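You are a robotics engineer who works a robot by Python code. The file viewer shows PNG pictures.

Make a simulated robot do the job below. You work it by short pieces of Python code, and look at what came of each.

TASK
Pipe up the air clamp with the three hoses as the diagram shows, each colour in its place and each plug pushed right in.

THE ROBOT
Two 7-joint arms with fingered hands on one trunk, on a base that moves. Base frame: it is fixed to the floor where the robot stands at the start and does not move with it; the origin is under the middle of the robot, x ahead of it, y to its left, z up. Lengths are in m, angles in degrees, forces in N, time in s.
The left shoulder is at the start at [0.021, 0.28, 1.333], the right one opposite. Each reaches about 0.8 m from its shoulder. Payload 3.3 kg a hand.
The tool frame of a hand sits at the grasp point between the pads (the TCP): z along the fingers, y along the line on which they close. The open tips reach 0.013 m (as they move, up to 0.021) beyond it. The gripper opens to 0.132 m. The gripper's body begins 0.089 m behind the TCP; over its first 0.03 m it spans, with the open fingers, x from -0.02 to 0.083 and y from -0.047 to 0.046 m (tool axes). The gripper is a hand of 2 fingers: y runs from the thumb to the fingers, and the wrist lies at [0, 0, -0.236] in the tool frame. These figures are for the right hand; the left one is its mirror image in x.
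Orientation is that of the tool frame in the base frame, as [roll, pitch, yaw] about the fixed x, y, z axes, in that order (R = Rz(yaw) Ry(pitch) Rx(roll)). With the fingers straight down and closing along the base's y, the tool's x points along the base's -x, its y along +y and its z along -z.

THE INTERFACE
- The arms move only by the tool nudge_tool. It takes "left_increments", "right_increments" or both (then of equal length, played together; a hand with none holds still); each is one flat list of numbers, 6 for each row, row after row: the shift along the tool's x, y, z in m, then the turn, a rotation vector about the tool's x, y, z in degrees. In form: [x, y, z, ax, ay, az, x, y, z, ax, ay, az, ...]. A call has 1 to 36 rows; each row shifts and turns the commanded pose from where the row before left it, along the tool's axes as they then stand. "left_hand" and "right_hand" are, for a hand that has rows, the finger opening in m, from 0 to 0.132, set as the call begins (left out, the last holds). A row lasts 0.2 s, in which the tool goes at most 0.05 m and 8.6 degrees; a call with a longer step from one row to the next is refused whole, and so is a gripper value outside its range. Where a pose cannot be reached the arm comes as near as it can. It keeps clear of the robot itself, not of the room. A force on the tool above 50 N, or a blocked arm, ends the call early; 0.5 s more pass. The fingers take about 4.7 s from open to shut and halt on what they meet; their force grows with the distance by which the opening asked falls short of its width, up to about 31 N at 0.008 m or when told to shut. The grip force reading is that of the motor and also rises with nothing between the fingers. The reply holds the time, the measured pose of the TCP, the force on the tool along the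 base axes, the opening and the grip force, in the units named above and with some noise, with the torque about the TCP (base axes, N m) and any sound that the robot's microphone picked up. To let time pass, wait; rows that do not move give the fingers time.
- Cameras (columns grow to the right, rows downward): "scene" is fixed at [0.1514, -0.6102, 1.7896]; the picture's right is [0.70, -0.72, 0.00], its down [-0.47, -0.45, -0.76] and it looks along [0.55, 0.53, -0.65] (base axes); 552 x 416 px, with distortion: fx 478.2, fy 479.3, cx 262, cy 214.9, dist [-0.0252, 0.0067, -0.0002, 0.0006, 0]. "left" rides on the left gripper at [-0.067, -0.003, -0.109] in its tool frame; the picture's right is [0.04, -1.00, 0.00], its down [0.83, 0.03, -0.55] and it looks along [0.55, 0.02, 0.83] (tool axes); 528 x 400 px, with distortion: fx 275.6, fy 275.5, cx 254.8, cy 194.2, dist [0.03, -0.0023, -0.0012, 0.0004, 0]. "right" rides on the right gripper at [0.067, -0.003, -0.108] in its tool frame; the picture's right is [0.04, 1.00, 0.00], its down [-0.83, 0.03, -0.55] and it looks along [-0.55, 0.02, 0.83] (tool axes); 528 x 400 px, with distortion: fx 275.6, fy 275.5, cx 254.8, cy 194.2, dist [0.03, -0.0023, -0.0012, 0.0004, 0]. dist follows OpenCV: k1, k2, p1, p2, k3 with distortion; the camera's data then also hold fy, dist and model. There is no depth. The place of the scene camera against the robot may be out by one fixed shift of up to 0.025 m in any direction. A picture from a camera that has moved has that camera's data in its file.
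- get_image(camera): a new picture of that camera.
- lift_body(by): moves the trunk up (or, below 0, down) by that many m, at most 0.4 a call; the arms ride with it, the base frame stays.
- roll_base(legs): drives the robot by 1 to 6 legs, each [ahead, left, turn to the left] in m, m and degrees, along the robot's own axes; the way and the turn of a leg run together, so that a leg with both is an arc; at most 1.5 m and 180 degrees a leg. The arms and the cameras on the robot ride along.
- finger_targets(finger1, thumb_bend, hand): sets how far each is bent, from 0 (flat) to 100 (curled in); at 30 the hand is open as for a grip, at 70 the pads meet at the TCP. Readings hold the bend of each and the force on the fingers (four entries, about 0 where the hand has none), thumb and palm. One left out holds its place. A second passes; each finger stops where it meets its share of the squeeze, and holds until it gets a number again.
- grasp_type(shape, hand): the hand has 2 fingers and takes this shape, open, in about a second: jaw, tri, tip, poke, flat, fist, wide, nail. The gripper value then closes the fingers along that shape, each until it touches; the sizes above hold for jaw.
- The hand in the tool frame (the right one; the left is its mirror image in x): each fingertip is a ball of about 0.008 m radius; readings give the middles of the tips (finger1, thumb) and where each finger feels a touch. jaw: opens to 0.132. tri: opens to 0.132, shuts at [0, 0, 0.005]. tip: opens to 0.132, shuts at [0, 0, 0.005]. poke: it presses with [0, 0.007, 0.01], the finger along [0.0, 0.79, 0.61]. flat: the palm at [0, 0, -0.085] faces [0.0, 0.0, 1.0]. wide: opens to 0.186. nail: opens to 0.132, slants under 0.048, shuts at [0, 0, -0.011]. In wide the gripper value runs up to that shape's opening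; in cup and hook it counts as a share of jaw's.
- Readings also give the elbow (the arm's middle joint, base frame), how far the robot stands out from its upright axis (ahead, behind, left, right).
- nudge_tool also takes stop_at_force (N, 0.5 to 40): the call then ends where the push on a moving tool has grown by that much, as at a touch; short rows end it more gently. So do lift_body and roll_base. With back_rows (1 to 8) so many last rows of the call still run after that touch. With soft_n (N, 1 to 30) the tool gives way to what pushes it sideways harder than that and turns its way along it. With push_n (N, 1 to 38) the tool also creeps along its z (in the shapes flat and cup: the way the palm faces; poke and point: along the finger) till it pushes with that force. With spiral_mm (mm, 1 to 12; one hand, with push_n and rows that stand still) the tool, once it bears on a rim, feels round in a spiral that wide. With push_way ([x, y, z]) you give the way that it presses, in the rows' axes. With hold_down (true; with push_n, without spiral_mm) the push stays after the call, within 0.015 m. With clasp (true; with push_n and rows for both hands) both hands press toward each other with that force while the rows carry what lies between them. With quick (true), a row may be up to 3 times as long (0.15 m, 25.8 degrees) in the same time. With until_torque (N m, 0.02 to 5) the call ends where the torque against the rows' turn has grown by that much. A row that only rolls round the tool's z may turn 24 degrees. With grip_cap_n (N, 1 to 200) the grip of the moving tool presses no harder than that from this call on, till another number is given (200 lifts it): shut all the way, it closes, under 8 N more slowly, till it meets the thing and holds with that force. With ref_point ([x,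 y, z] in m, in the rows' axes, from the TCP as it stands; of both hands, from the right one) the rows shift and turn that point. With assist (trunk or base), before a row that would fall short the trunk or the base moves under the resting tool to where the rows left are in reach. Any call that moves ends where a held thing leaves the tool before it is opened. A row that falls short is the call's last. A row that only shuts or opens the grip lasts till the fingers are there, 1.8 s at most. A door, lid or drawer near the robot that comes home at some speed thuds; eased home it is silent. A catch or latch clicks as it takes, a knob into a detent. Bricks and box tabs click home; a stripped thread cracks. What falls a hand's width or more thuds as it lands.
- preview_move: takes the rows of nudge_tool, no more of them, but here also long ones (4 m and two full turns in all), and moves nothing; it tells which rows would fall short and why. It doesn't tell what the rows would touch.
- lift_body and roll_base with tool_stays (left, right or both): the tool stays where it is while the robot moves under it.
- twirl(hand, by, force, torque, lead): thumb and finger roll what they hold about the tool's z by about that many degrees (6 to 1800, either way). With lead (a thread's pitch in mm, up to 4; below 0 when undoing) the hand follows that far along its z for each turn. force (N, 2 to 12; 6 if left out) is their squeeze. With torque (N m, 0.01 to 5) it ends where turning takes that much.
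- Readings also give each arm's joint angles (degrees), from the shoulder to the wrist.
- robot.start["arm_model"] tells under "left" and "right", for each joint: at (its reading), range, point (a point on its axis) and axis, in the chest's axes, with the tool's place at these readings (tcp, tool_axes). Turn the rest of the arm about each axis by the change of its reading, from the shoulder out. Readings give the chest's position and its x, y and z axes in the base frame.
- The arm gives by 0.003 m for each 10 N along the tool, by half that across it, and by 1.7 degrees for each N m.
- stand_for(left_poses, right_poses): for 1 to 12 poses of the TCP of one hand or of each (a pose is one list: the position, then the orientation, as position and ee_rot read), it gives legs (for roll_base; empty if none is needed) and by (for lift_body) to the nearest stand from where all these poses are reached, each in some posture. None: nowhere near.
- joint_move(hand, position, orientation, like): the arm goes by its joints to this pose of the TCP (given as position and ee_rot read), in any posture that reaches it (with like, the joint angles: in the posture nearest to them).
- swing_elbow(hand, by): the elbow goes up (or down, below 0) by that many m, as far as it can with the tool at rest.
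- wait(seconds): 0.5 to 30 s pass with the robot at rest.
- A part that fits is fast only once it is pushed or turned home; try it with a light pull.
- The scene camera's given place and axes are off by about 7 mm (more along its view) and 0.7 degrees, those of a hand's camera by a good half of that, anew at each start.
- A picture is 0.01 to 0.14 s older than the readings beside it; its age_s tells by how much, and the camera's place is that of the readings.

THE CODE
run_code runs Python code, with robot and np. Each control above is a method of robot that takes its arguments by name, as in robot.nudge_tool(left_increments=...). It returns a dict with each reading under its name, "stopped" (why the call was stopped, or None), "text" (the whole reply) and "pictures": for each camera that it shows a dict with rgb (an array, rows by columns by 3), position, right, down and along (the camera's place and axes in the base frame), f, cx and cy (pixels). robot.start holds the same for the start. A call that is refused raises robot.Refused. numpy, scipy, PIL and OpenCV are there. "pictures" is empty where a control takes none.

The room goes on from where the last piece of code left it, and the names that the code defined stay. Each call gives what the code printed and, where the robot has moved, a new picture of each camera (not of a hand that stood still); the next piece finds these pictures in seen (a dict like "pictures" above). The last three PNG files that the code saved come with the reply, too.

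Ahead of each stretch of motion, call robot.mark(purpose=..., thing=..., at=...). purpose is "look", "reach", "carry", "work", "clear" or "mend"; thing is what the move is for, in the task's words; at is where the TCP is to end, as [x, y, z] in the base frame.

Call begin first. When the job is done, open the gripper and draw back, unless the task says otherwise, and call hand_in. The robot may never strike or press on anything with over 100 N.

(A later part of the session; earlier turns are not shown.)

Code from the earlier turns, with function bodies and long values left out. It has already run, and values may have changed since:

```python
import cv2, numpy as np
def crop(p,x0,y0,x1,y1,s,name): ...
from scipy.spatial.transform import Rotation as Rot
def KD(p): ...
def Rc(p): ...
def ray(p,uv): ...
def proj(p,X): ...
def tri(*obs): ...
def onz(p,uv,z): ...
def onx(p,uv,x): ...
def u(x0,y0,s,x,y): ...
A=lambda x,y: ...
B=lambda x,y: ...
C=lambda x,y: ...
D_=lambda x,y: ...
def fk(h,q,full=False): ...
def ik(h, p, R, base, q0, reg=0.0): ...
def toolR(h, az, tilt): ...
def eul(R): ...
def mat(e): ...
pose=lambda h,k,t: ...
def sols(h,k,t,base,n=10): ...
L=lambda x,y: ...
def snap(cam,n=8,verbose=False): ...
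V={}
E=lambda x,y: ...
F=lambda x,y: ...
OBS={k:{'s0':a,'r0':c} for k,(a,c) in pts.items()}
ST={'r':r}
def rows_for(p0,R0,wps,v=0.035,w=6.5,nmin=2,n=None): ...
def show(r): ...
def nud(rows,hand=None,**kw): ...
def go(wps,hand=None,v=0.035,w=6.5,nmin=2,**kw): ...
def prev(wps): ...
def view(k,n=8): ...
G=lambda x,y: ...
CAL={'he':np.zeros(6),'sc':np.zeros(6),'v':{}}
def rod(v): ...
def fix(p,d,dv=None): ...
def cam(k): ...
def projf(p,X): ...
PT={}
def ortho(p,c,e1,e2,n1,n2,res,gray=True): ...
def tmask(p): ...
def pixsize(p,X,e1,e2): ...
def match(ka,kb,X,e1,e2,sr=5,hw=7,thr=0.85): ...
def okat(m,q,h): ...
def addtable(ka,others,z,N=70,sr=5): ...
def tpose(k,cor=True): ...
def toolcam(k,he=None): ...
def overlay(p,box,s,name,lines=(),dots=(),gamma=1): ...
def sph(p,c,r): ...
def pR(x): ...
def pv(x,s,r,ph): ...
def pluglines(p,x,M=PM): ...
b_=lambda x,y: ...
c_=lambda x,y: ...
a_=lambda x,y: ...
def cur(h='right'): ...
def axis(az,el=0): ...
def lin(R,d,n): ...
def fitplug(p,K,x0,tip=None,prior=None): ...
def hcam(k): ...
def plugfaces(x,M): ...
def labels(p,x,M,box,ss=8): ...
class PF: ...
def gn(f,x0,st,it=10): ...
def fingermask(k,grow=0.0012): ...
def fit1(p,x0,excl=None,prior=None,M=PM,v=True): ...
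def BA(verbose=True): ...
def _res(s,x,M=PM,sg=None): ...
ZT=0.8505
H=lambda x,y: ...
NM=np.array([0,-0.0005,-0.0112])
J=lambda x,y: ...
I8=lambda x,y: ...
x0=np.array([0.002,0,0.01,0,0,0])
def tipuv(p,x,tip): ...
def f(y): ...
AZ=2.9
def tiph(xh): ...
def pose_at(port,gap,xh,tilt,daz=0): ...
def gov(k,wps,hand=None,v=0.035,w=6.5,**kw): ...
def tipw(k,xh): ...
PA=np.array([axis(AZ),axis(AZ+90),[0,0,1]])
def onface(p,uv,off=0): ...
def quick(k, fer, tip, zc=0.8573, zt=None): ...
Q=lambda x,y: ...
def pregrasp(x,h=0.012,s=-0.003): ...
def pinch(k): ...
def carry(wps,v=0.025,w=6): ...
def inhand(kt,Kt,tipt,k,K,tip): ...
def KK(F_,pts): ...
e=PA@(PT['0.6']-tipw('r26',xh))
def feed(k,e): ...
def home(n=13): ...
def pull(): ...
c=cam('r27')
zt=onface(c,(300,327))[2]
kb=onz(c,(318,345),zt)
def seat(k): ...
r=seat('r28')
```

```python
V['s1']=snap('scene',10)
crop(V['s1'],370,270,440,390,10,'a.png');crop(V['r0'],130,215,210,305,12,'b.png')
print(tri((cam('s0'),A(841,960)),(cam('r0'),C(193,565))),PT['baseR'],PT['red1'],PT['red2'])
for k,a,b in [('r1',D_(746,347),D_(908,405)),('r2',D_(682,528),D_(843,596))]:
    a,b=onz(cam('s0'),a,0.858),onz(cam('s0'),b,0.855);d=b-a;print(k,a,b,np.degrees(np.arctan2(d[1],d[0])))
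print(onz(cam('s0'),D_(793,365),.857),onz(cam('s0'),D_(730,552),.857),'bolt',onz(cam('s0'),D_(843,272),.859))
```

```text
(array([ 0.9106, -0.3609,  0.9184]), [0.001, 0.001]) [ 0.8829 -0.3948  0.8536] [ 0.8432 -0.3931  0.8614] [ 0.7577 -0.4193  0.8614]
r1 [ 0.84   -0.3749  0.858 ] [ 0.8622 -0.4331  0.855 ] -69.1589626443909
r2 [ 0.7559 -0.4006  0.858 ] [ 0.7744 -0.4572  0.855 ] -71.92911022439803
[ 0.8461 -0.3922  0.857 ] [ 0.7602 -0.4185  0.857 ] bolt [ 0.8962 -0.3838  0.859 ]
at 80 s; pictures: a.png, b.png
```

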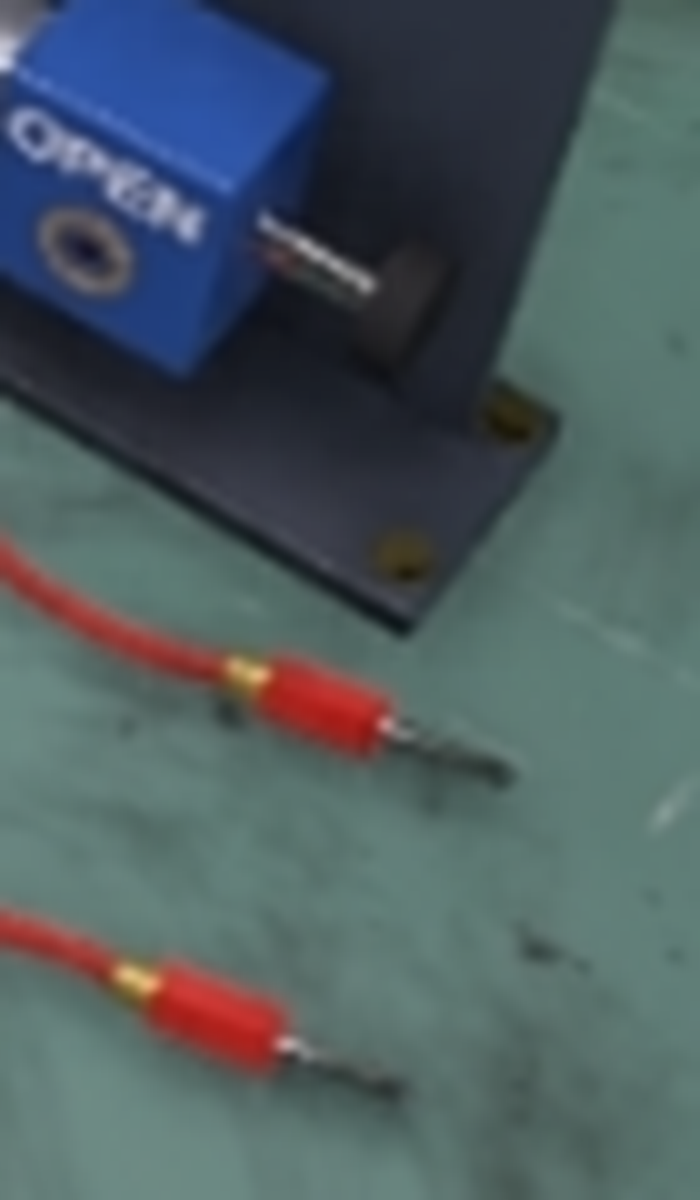

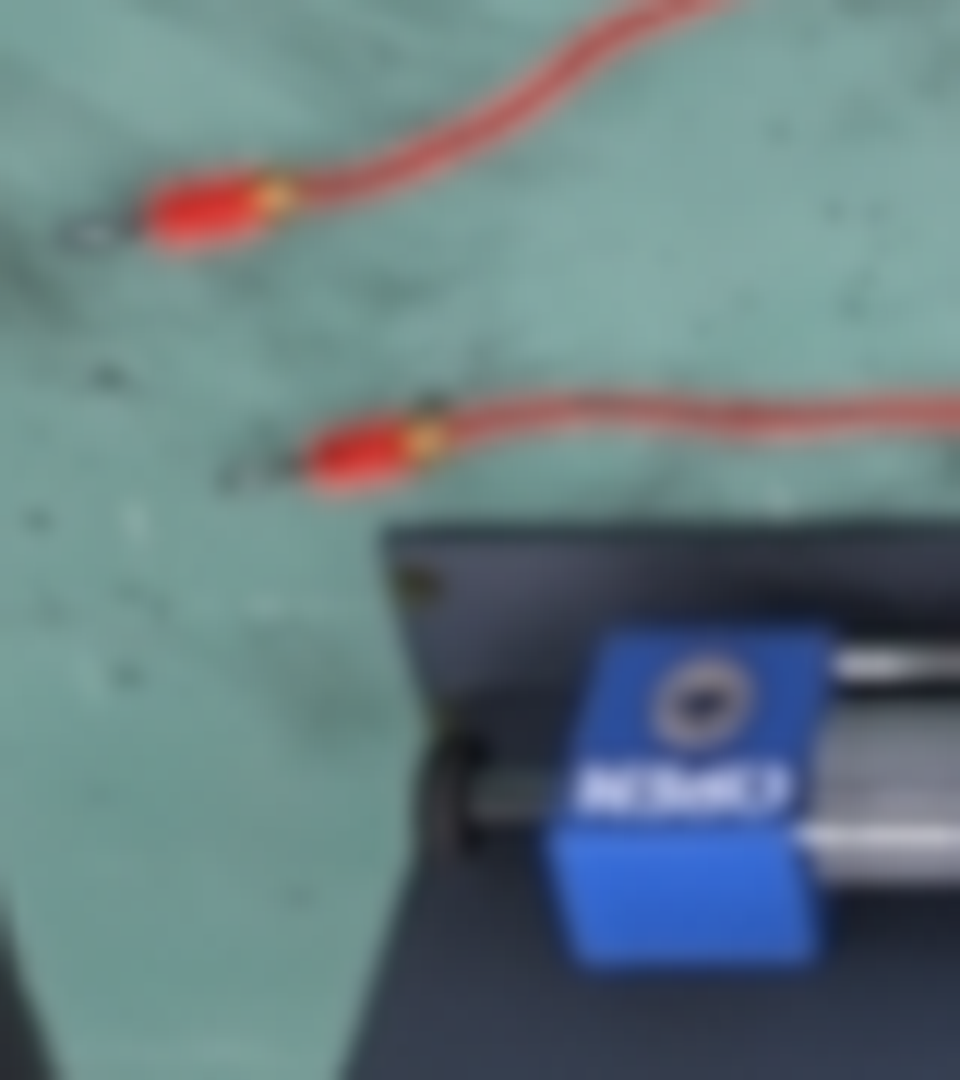

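```python
p,R=cur()
wps=lambda p,R:[(p+[-0.012,0,0.03],R),([0.79,0.05,0.965],toolR('right',-5,0)),([0.785,-0.2,0.955],toolR('right',-42,0)),([0.812,-0.352,0.915],toolR('right',-68,0))]
prev(wps(p,R)+[([0.84,-0.393,0.85],toolR('right',-70,0))])
```

```text
right hand would fall short: row 10, 11, 12, 13, 14, 15 (row 10: joint 3, 5 at its end (1 is at the shoulder); short by 0.012 m and 2.0 degrees; another posture of the arm reaches the last pose; with assist the robot looks for a place from which the rows are in reach)
right fingertips at the last pose, as now bent (base frame): [[0.847, -0.391, 0.863], [0.824, -0.399, 0.862]]
at 80 s; pictures: scene
```

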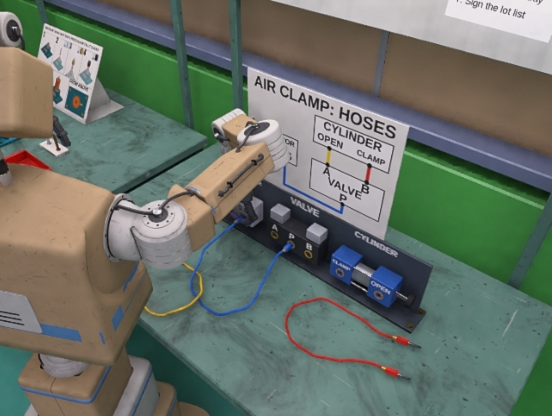

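```python
def prevx(wps,dz=0,dth=0,dxy=(0,0)):
    # preview as if the trunk were dz higher / base turned by dth and shifted by dxy
    bx,by,_=ST['r']['robot x, y, heading'];b=np.array([bx,by,0]);Rz=rod([0,0,-np.radians(dth)]);p,R=cur();rows=[]
    for a,Ra in wps:
        a=b+Rz@(np.array(a)-b-[dxy[0],dxy[1],dz]);Ra=Rz@Ra
        rows.append(np.r_[R.T@(a-p),Rot.from_matrix(R.T@Ra).as_rotvec(degrees=True)]);p,R=a,Ra
    print(dz,dth,dxy,robot.preview_move(right_increments=[float(x) for x in np.ravel(rows)])['text'].split('\n')[0])
W=lambda x,y,z,az:([x,y,z],toolR('right',az,0))
route=[W(.79,.05,.945,-5),W(.785,-.08,.94,-22),W(.785,-.2,.925,-42),W(.812,-.352,.905,-68),W(.845,-.393,.846,-70),W(.81,-.33,.9,-55),W(.78,-.2,.905,-25),W(.8,-.09,.9,3),W(.856,-.088,.9,3),W(.83,-.1,.93,0),W(.74,-.37,.9,-65),W(.76,-.42,.846,-70),W(.76,-.33,.9,-45),W(.81,-.19,.9,3),W(.862,-.186,.9,3),W(.8,-.29,.93,3),W(.868,-.296,.9,3)]
for dz in (0,.04,.07,.1):prevx(route,dz)
prevx(route,0.04,-12);prevx(route,0,-14)
```

```text
0 0 (0, 0) right hand would fall short: row 3, 4, 5, 6, 7, 8, 11, 12, 13, 14, 16, 17 (row 3: joint 3, 5 at its end (1 is at the shoulder); short by 0.066 m and 11.0 degrees; another posture of the arm reaches the last pose; with assist the robot looks for a place from which the rows are in reach)
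0.04 0 (0, 0) every row is in reach
0.07 0 (0, 0) every row is in reach
0.1 0 (0, 0) every row is in reach
0.04 -12 (0, 0) every row is in reach
0 -14 (0, 0) every row is in reach
at 80 s; pictures: scene
```

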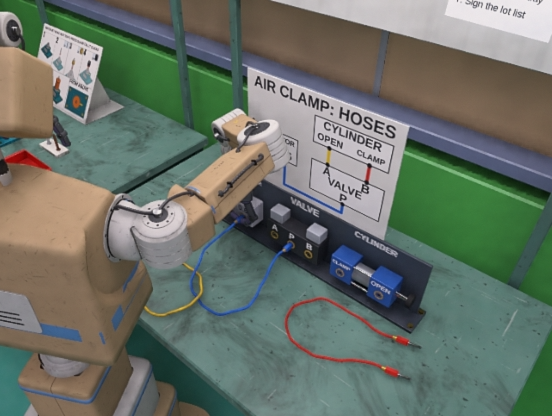

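```python
prevx([W(.7,.2,.93,60),W(.641,.299,.846,85),W(.6,.3,.9,85),W(.551,.313,.9,86),W(.551,.313,.846,86)],0.06)
def release(thing):
    p,R=cur();robot.mark(purpose='clear',thing=thing,at=list(p+[-0.012,0,0.04]))
    return nud(np.zeros((1,6)),hand=0.025)
r=release('blue hose plug in regulator port 0.6')
if r['right_gripper_width']>0.02:
    r=robot.lift_body(by=0.06);ST['r']=r;show(r)
    wps=[W(.795,.04,.958,-8),W(.785,-.2,.935,-42),W(.812,-.352,.905,-68)];prev(wps)
    if r['stopped'] is None:
        robot.mark(purpose='reach',thing='red hose plug',at=[0.84,-0.393,0.85])
        r=go(wps,v=0.04)
        view('r29');crop(V['r29'],0,0,528,400,2.5,'a.png')
```

```text
0.06 0 (0, 0) every row is in reach
stopped: None t 81.6
  position [0.842, 0.1406, 0.9008]
  ee_rot [-179.9, -1.5, -177.0]
  ft_force [0.1, 0.6, -0.3]
  wrist_torque [-0.02, -0.02, -0.01]
  gripper_width 0.0257
  gripper_force 0.1
  finger forces [0.0, 0.1, 0.1, 0.1, 0.0, 0.0]
  fingertips [[-0.0005, 0.0213, -0.0109], [0.0005, -0.0224, -0.0114]]
  joint angles [99.1, 28.9, -114.7, 75.3, -71.9, 13.2, 75.7]
  > right_mean force: [0.1, 0.49, 0.02]
  > right joints allow a turn about the tool's z of: [100.0, -260.0]
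stopped: None t 82.9
  position [0.8413, 0.1393, 0.9586]
  ee_rot [-179.9, -1.5, -177.0]
  ft_force [-0.6, -0.5, 0.0]
  wrist_torque [0.02, 0.02, 0.01]
  gripper_width 0.0257
  gripper_force 0.0
  finger forces [0.1, 0.0, 0.1, 0.0, 0.1, 0.0]
  fingertips [[-0.0005, 0.0213, -0.0109], [0.0001, -0.0212, -0.0107]]
  joint angles [89.4, 30.4, -96.1, 70.9, -84.0, 2.5, 69.6]
every row is in reach
right fingertips at the last pose, as now bent (base frame): [[0.832, -0.346, 0.916], [0.793, -0.362, 0.916]]
stopped: None t 86.5
  position [0.813, -0.3533, 0.9031]
  ee_rot [179.8, 0.0, 112.1]
  ft_force [-0.3, 0.1, -0.2]
  wrist_torque [-0.01, 0.01, -0.04]
  gripper_width 0.0257
  gripper_force 0.1
  finger forces [0.0, 0.0, 0.1, 0.0, 0.0, 0.0]
  fingertips [[-0.0005, 0.0213, -0.0109], [0.0001, -0.0212, -0.0107]]
  joint angles [89.6, 94.1, -114.5, 66.7, -66.1, 9.7, 74.5]
  > right joints allow a turn about the tool's z of: [100.0, -240.0]
r29 cam in tool [ 0.067 -0.003 -0.108]
at 87 s; pictures: scene, right, left, a.png
```

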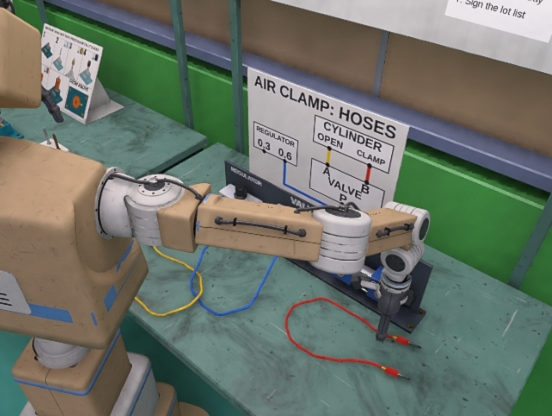

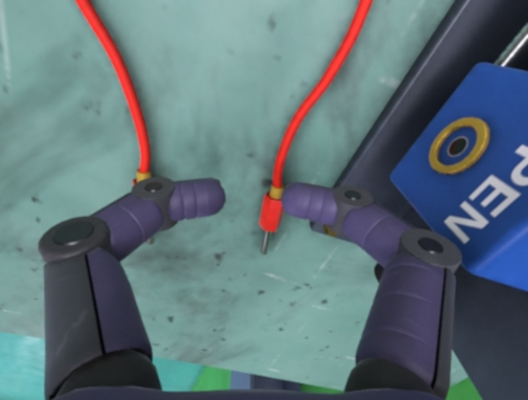

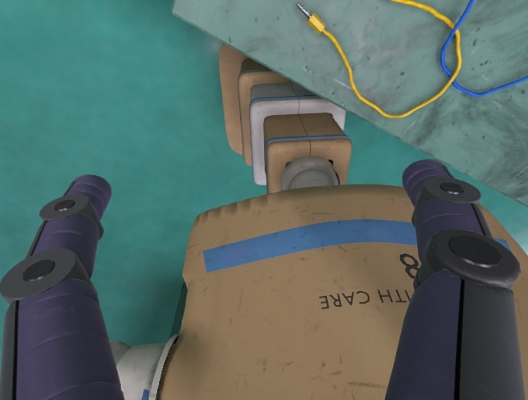

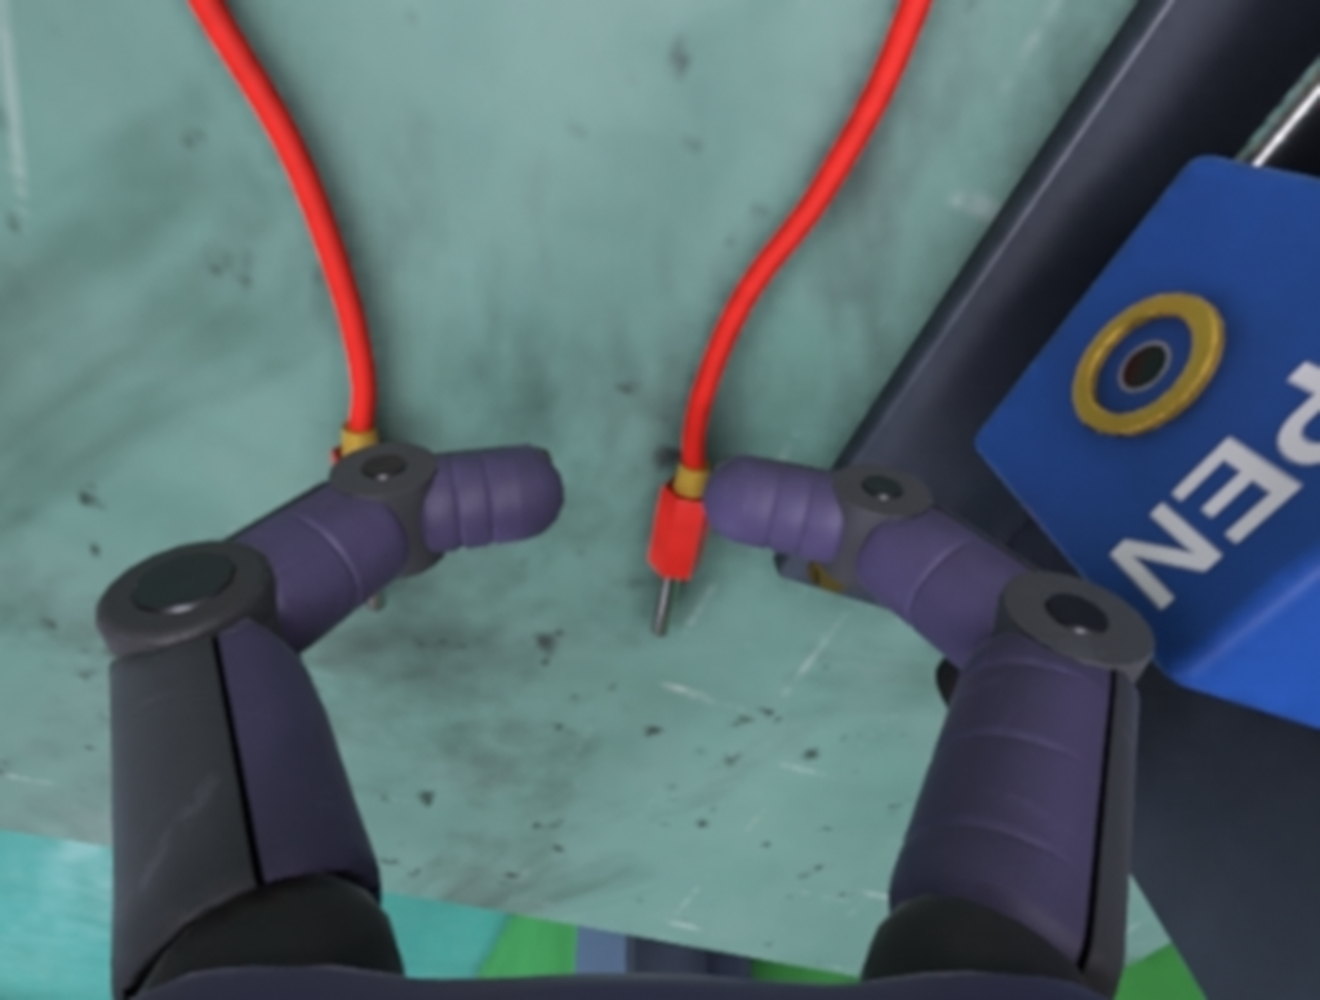

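```python
OBS['OPEN']['r29']=G(1145,367);addtable('r29',['s0','r0','r1'],CAL['z'],N=40);BA(['OPEN','CLAMP','baseR']);print(CAL['v']['r29'],tpose('r29')[0])
c=cam('r29');print('block corner',onface(c,G(975,442)),onface(c,G(1168,680)))
print('plate',[onz(c,G(*q),0.85) for q in [(776,566),(835,462),(1135,0)]],[onz(c,G(*q),0.857) for q in [(790,572),(1172,0)]])
crop(V['r29'],240,175,350,265,11,'a.png')
```

```text
r29 table features 10
he [ 0.0008 -0.0002 -0.0056 -0.0011  0.0046  0.0042] +- [0.0003 0.0003 0.0005 0.0008 0.0011 0.0011]
table z 0.8498 0.0006
{'r0': (59, 0.16), 'r1': (83, 0.12), 'r11': (20, 0.08), 'r16': (22, 0.12), 'r17': (13, 0.13), 'r2': (88, 0.13), 'r23': (24, 0.12), 'r26': (14, 0.08), 'r29': (11, 0.04), 'r3': (74, 0.07), 'r4': (43, 0.1), 'r7': (59, 0.06), 'r9': (11, 0.07), 's0': (96, 0.17)}
CLAMP [ 0.8725 -0.187   0.9119] [0.001  0.0006 0.0011]
OPEN [ 0.878  -0.2968  0.9128] [0.0017 0.0006 0.0017]
baseR [ 0.8821 -0.3955  0.8536] [0.0018 0.0009 0.002 ]
[ 0.0005  0.0007 -0.0009  0.0007  0.0001  0.0005] [ 0.8124 -0.3526  0.9045]
block corner [ 0.8796 -0.3256  0.8901] [ 0.8797 -0.3264  0.9532]
plate [array([ 0.8828, -0.3989,  0.85  ]), array([ 0.8783, -0.3587,  0.85  ]), array([ 0.8721, -0.2458,  0.85  ])] [array([ 0.8837, -0.3946,  0.857 ]), array([ 0.8747, -0.2449,  0.857 ])]
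at 87 s; pictures: a.png
```

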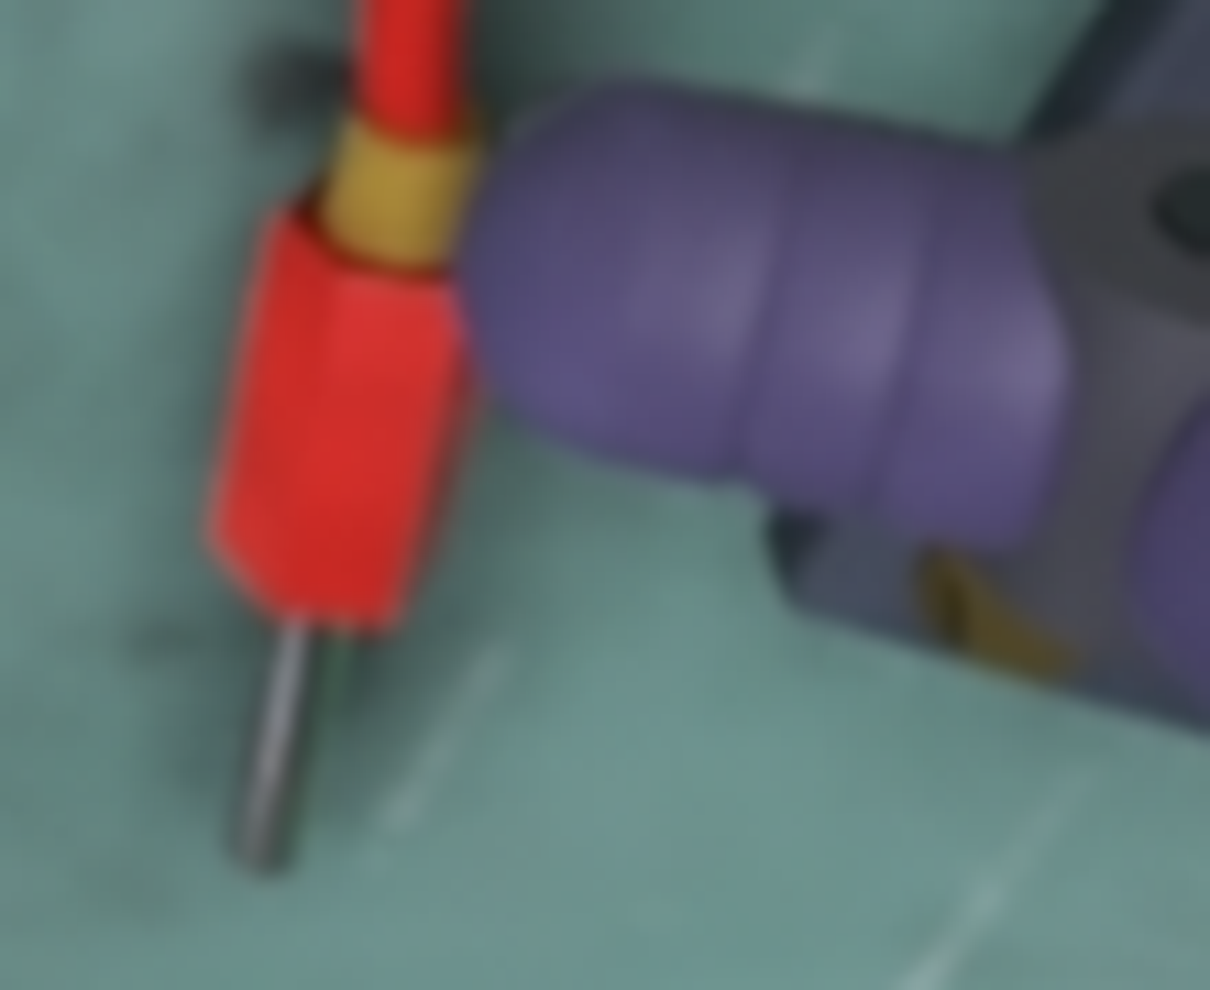

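```python
Q=lambda x,y:u(240,175,11,x,y)
xr1=fitplug(c,KK(Q,[(468,292),(338,272),(275,208),None,(398,632),(275,614),None,(205,540)]),np.array([.845,-.392,.857,-70,0,0]),Q(256,882),prior=lambda x:(x[2]-0.857)/.0005)
print(onz(c,Q(766,530),.85),[onz(c,Q(790,606),z) for z in (.856,.858)])
def disc(cn,rad,th):
    t=np.linspace(0,2*np.pi,40)[:,None];return [np.array(cn)+PA[1]*s*th/2+rad*(PA[0]*np.cos(t)+PA[2]*np.sin(t)) for s in (-1,1)]
D0=disc([0.9095,-0.362,0.919],0.016,0.01)
overlay(cam('s1'),(385,280,435,325),14,'a.png',[projf(cam('s1'),d) for d in D0],gamma=.6)
overlay(cam('r0'),(150,260,200,305),14,'b.png',[projf(cam('r0'),d) for d in D0],gamma=.6)
overlay(c,(340,220,470,330),6,'c.png',[projf(c,d) for d in D0],gamma=.6)
```

```text
plug [  0.846   -0.3924   0.8572 -73.5335   1.0313   0.2773] +- [0.0003 0.0004 0.0005 0.2893 0.4377 1.4914] rms 0.89
[ 0.8805 -0.3963  0.85  ] [array([ 0.8821, -0.3977,  0.856 ]), array([ 0.8809, -0.3963,  0.858 ])]
at 87 s; pictures: a.png, b.png, c.png
```

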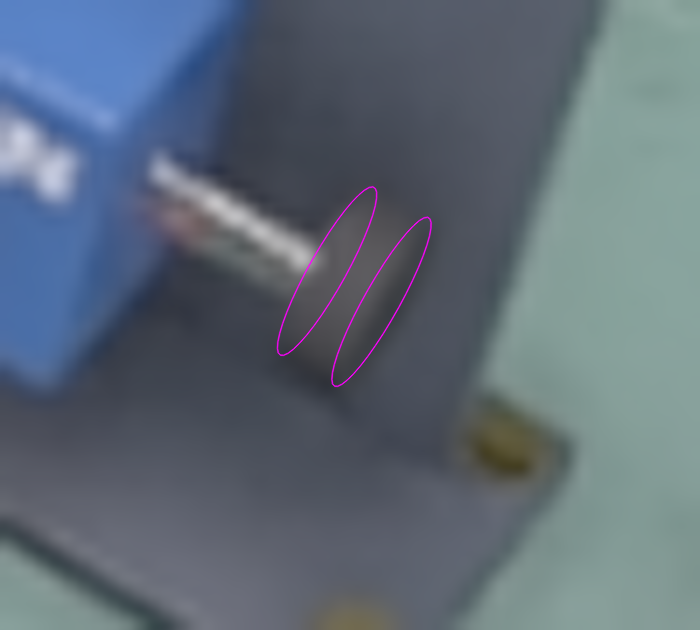

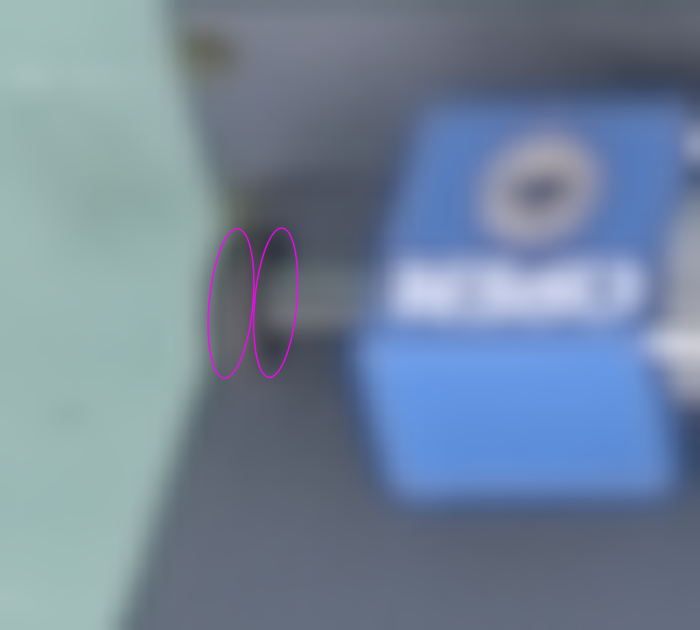

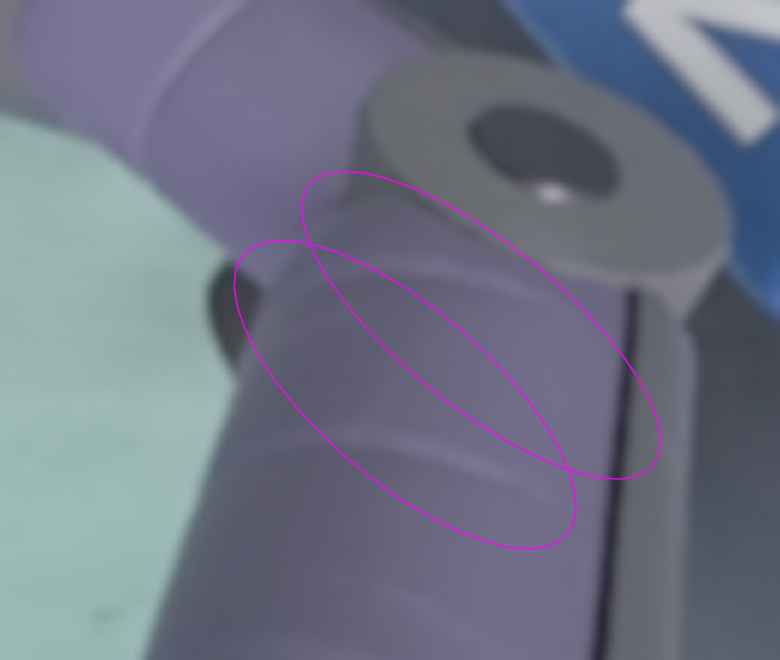

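```python
a=axis(xr1[3]);lf=axis(-86+90);Rg=toolR('right',-86,0)
g=xr1[:3]+0.002*a-lf*0.002;g[2]=ZT+0.0135;pg=g-Rg@NM
wps=[([0.822,-0.385,0.89],toolR('right',-80,0)),(pg+[0,0,0.016],Rg),(pg,Rg)]
prev(wps+[(pg-lf*0.016-[0,0,.003],Rg)])
robot.mark(purpose='reach',thing='red hose plug',at=list(pg-lf*0.013-[0,0,.005]))
r=gov('r29',wps,v=0.008,w=4,stop_at_force=4)
view('r30');overlay(cam('r30'),(130,110,480,330),4,'a.png',pluglines(cam('r30'),xr1));print(cur()[0],pg)
```

```text
every row is in reach
right fingertips at the last pose, as now bent (base frame): [[0.851, -0.395, 0.86], [0.809, -0.397, 0.86]]
stopped: stopped in row 13 (right hand): the force on the tool changed by as much as was asked; the commanded pose now lies on the row's line, as far along as the tool got t 90.9
  position [0.8464, -0.3976, 0.855]
  ee_rot [179.9, 0.2, 93.8]
  ft_force [-0.4, -0.7, 1.0]
  wrist_torque [-0.01, -0.07, 0.0]
  gripper_width 0.0257
  gripper_force 0.1
  finger forces [1.2, 0.1, 0.0, 0.0, 0.0, 0.1]
  fingertips [[-0.0005, 0.0213, -0.0109], [0.0001, -0.0212, -0.0107]]
  joint angles [64.6, 74.4, -122.5, 32.6, -43.8, 39.7, 96.1]
  > right_touch: [[0.0026, 0.0433, -0.0105], -]
  > right joints allow a turn about the tool's z of: [80.0, -280.0]
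  > stopped in row 13 (right hand): the force on the tool changed by as much as was asked; the commanded pose now lies on the row's line, as far along as the tool got
r30 cam in tool [ 0.067 -0.003 -0.108]
[ 0.8456 -0.396   0.8559] [ 0.845  -0.3945  0.8528]
at 91 s; pictures: scene, right, a.png
```

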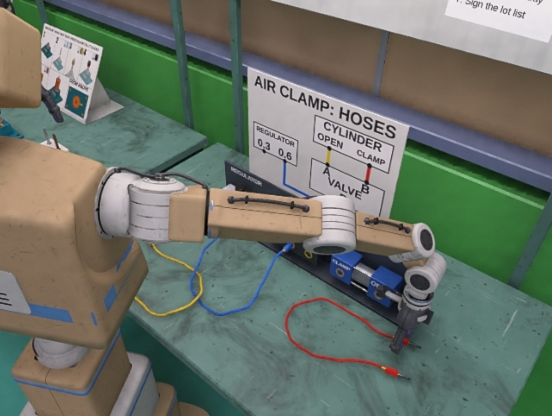

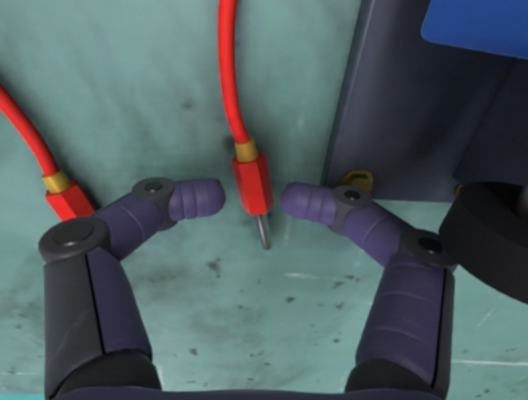

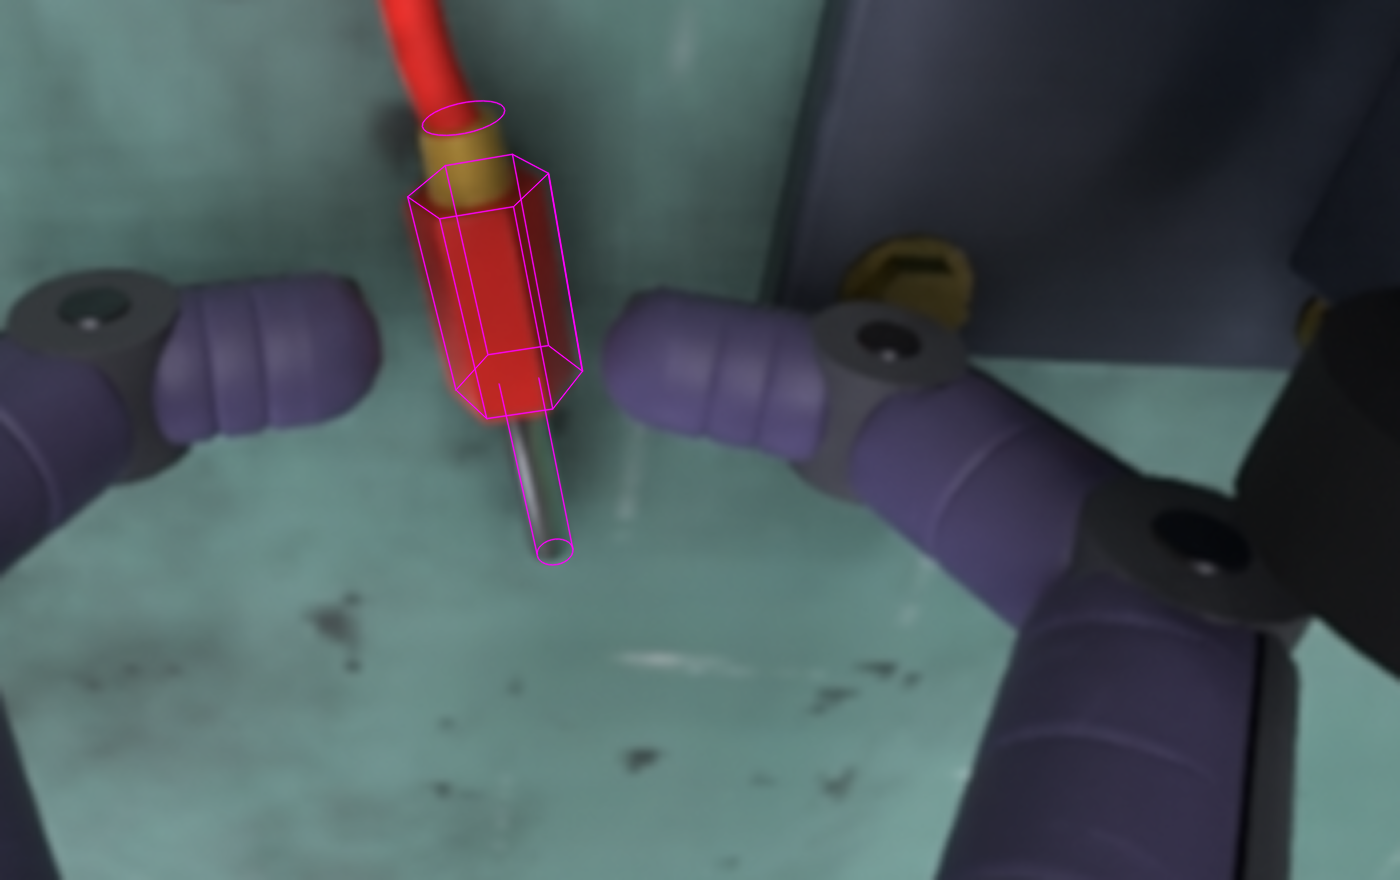

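```python
p,R=cur()
rows=np.r_[lin(R,-lf*0.005+[0,0.001,0],2),lin(R,-lf*0.006+[0,0.001,-0.005],2),lin(R,-lf*0.007,2)]
r=nud(rows,stop_at_force=5)
view('r31');crop(V['r31'],190,120,350,270,7,'a.png');print(cur()[0])
```

```text
stopped: None t 92.5
  position [0.8282, -0.3958, 0.8494]
  ee_rot [-179.9, 0.2, 94.0]
  ft_force [-0.4, -0.4, 0.0]
  wrist_torque [0.01, -0.02, 0.0]
  gripper_width 0.024
  gripper_force 0.1
  finger forces [0.1, 0.1, 0.1, 0.1, 0.0, 0.0]
  fingertips [[0.0004, 0.0198, -0.0095], [0.0001, -0.0212, -0.0107]]
  joint angles [65.0, 80.1, -118.5, 43.0, -44.5, 32.1, 96.0]
  > right joints allow a turn about the tool's z of: [100.0, -280.0]
r31 cam in tool [ 0.067 -0.003 -0.108]
[ 0.8286 -0.395   0.8516]
at 93 s; pictures: scene, right, a.png
```

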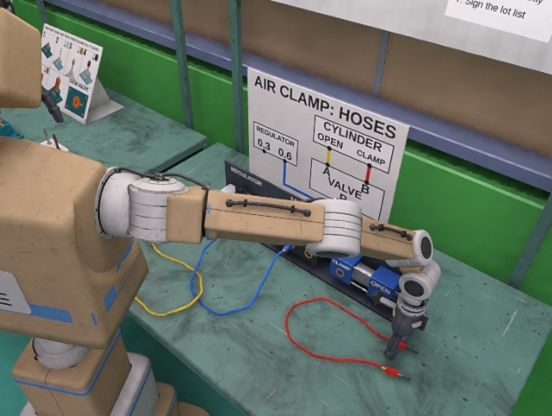

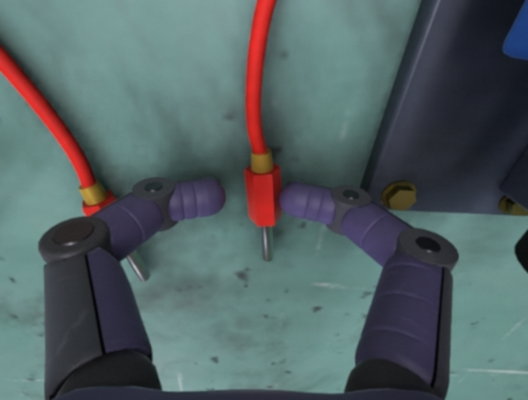

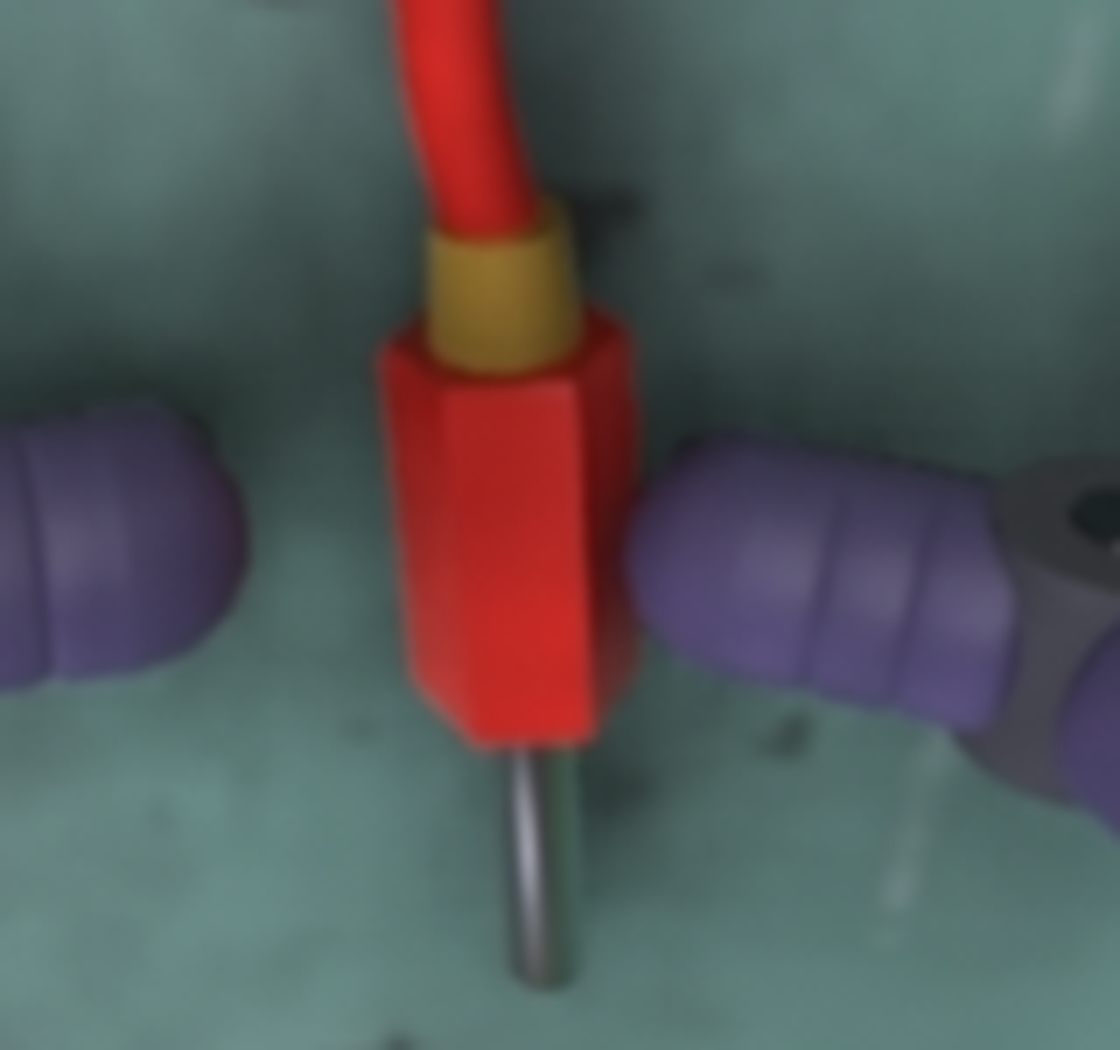

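```python
Q=lambda x,y:u(190,120,7,x,y)
xr1=fitplug(cam('r31'),KK(Q,[(578,378),(445,386),(376,355),(632,328),(596,742),(472,748),None,(410,680)]),xr1,Q(542,996),prior=lambda x:(x[2]-0.857)/.001)
pg,Rg=pregrasp(xr1,0.0112);pg-=Rg[:,1]*0.001
r=go([(pg,Rg)],v=0.004,w=3)
r=pinch('r32')
```

```text
plug [  0.8333  -0.3946   0.8573 -80.0657   0.8731  -2.489 ] +- [0.0001 0.0004 0.0006 0.168  0.4316 0.7913] rms 1.58
stopped: None t 94.1
  position [0.8308, -0.3928, 0.8501]
  ee_rot [-179.9, -0.3, 99.8]
  ft_force [-0.1, 0.5, -0.9]
  wrist_torque [-0.03, -0.01, 0.01]
  gripper_width 0.0239
  gripper_force 0.0
  finger forces [0.0, 0.0, 0.1, 0.0, 0.0, 0.0]
  fingertips [[0.0004, 0.0198, -0.0095], [0.0001, -0.0212, -0.0107]]
  joint angles [65.4, 79.3, -119.5, 42.3, -44.0, 33.2, 90.8]
  > right joints allow a turn about the tool's z of: [100.0, -270.0]
stopped: None t 95.7
  position [0.8301, -0.3925, 0.8465]
  ee_rot [-180.0, -0.3, 99.8]
  ft_force [-0.1, 1.1, 2.9]
  wrist_torque [0.0, -0.01, -0.02]
  gripper_width 0.0253
  gripper_force 0.1
  finger forces [2.0, 0.0, 0.1, 0.0, 1.3, 0.0]
  fingertips [[-0.0004, 0.0195, -0.0117], [0.0002, -0.0218, -0.0117]]
  joint angles [64.2, 79.0, -119.4, 42.0, -42.9, 33.7, 91.6]
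  > right_mean force: [0.12, 0.07, 1.4]
  > right_touch: [[-0.0009, 0.0167, -0.0033], [-0.0002, -0.0213, -0.003]]
  > right joints allow a turn about the tool's z of: [100.0, -270.0]
stopped: None t 97.3
  position [0.8295, -0.3926, 0.8459]
  ee_rot [-180.0, -0.3, 99.7]
  ft_force [-0.6, -0.6, 1.9]
  wrist_torque [-0.01, 0.08, -0.02]
  gripper_width 0.0124
  gripper_force 12.2
  finger forces [9.6, 0.0, 0.1, 0.0, 10.3, 0.0]
  fingertips [[0.0001, 0.0117, -0.0122], [0.0001, -0.0138, -0.0121]]
  joint angles [63.9, 78.9, -119.2, 42.0, -42.7, 33.7, 91.8]
  > right_mean force: [-0.03, 0.18, 1.66]
  > right_touch: [[-0.0004, 0.0061, -0.0116], [0.0001, -0.0091, -0.0106]]
  > right joints allow a turn about the tool's z of: [100.0, -270.0]
r32 cam in tool [ 0.067 -0.003 -0.108]
at 97 s; pictures: scene, right, b.png
```

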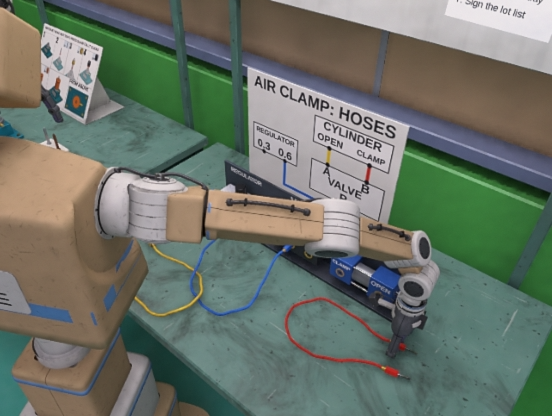

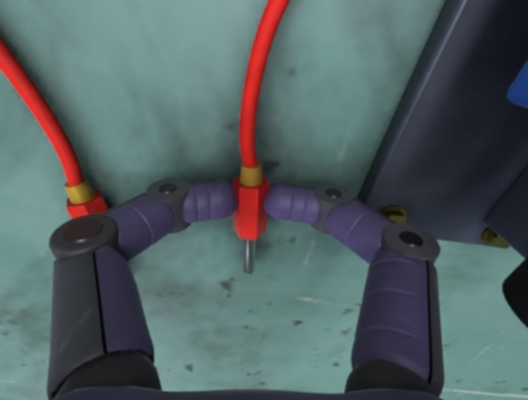

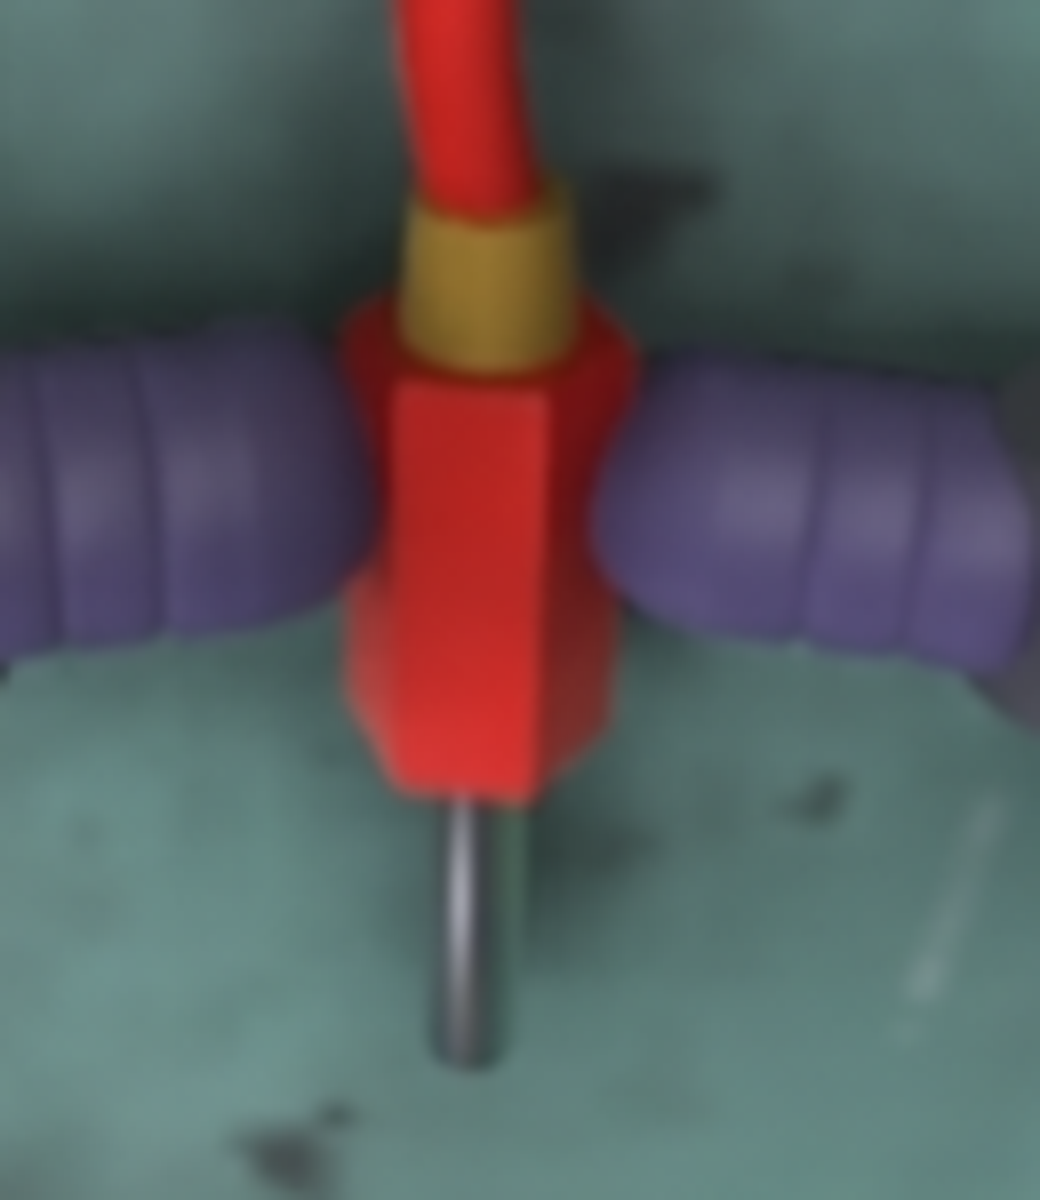

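```python
xt=fitplug(hcam('r32'),KK(I8,[(551,392),(396,381),(339,343),(641,359),(536,804),(394,795),(610,732),(346,700)]),x0,I8(466,1075),prior=lambda x:(x[2]-0.0105)/.0002)
port=PT['B'].copy();port[2]=0.912;tg=pose_at(port,0.018,xt,-1)
wps=[W(.81,-.375,.887,-72),W(.78,-.25,.908,-38),W(.785,-.13,.905,-7),tg];prev(wps)
robot.mark(purpose='carry',thing='red hose plug to valve port B',at=list(tg[0]))
r=carry(wps)
view('r33');overlay(V['r33'],(190,140,320,340),6,'a.png',gamma=.75)
```

```text
plug [ 0.0045 -0.0011  0.0104  0.3261  0.6555  5.8421] +- [0.0002 0.0001 0.0002 0.1635 0.2556 0.6881] rms 2.51
every row is in reach
right fingertips at the last pose, as now bent (base frame): [[0.803, -0.079, 0.911], [0.805, -0.105, 0.911]]
19 rows
stopped: None t 102.0
  position [0.804, -0.0917, 0.9]
  ee_rot [179.9, -1.2, -177.1]
  ft_force [-1.3, -0.3, 0.6]
  wrist_torque [0.0, -0.02, 0.0]
  gripper_width 0.0105
  gripper_force 12.1
  finger forces [9.4, 0.0, 0.1, 0.0, 8.4, 0.0]
  fingertips [[0.0001, 0.0117, -0.0122], [0.0001, -0.0138, -0.0121]]
  joint angles [85.8, 72.6, -106.8, 101.8, -70.0, -4.7, 57.4]
  > right_touch: [[-0.0006, 0.0067, -0.0126], [0.0001, -0.0084, -0.0101]]
  > right joints allow a turn about the tool's z of: [110.0, -230.0]
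r33 cam in tool [ 0.067 -0.003 -0.108]
at 102 s; pictures: scene, right, a.png
```

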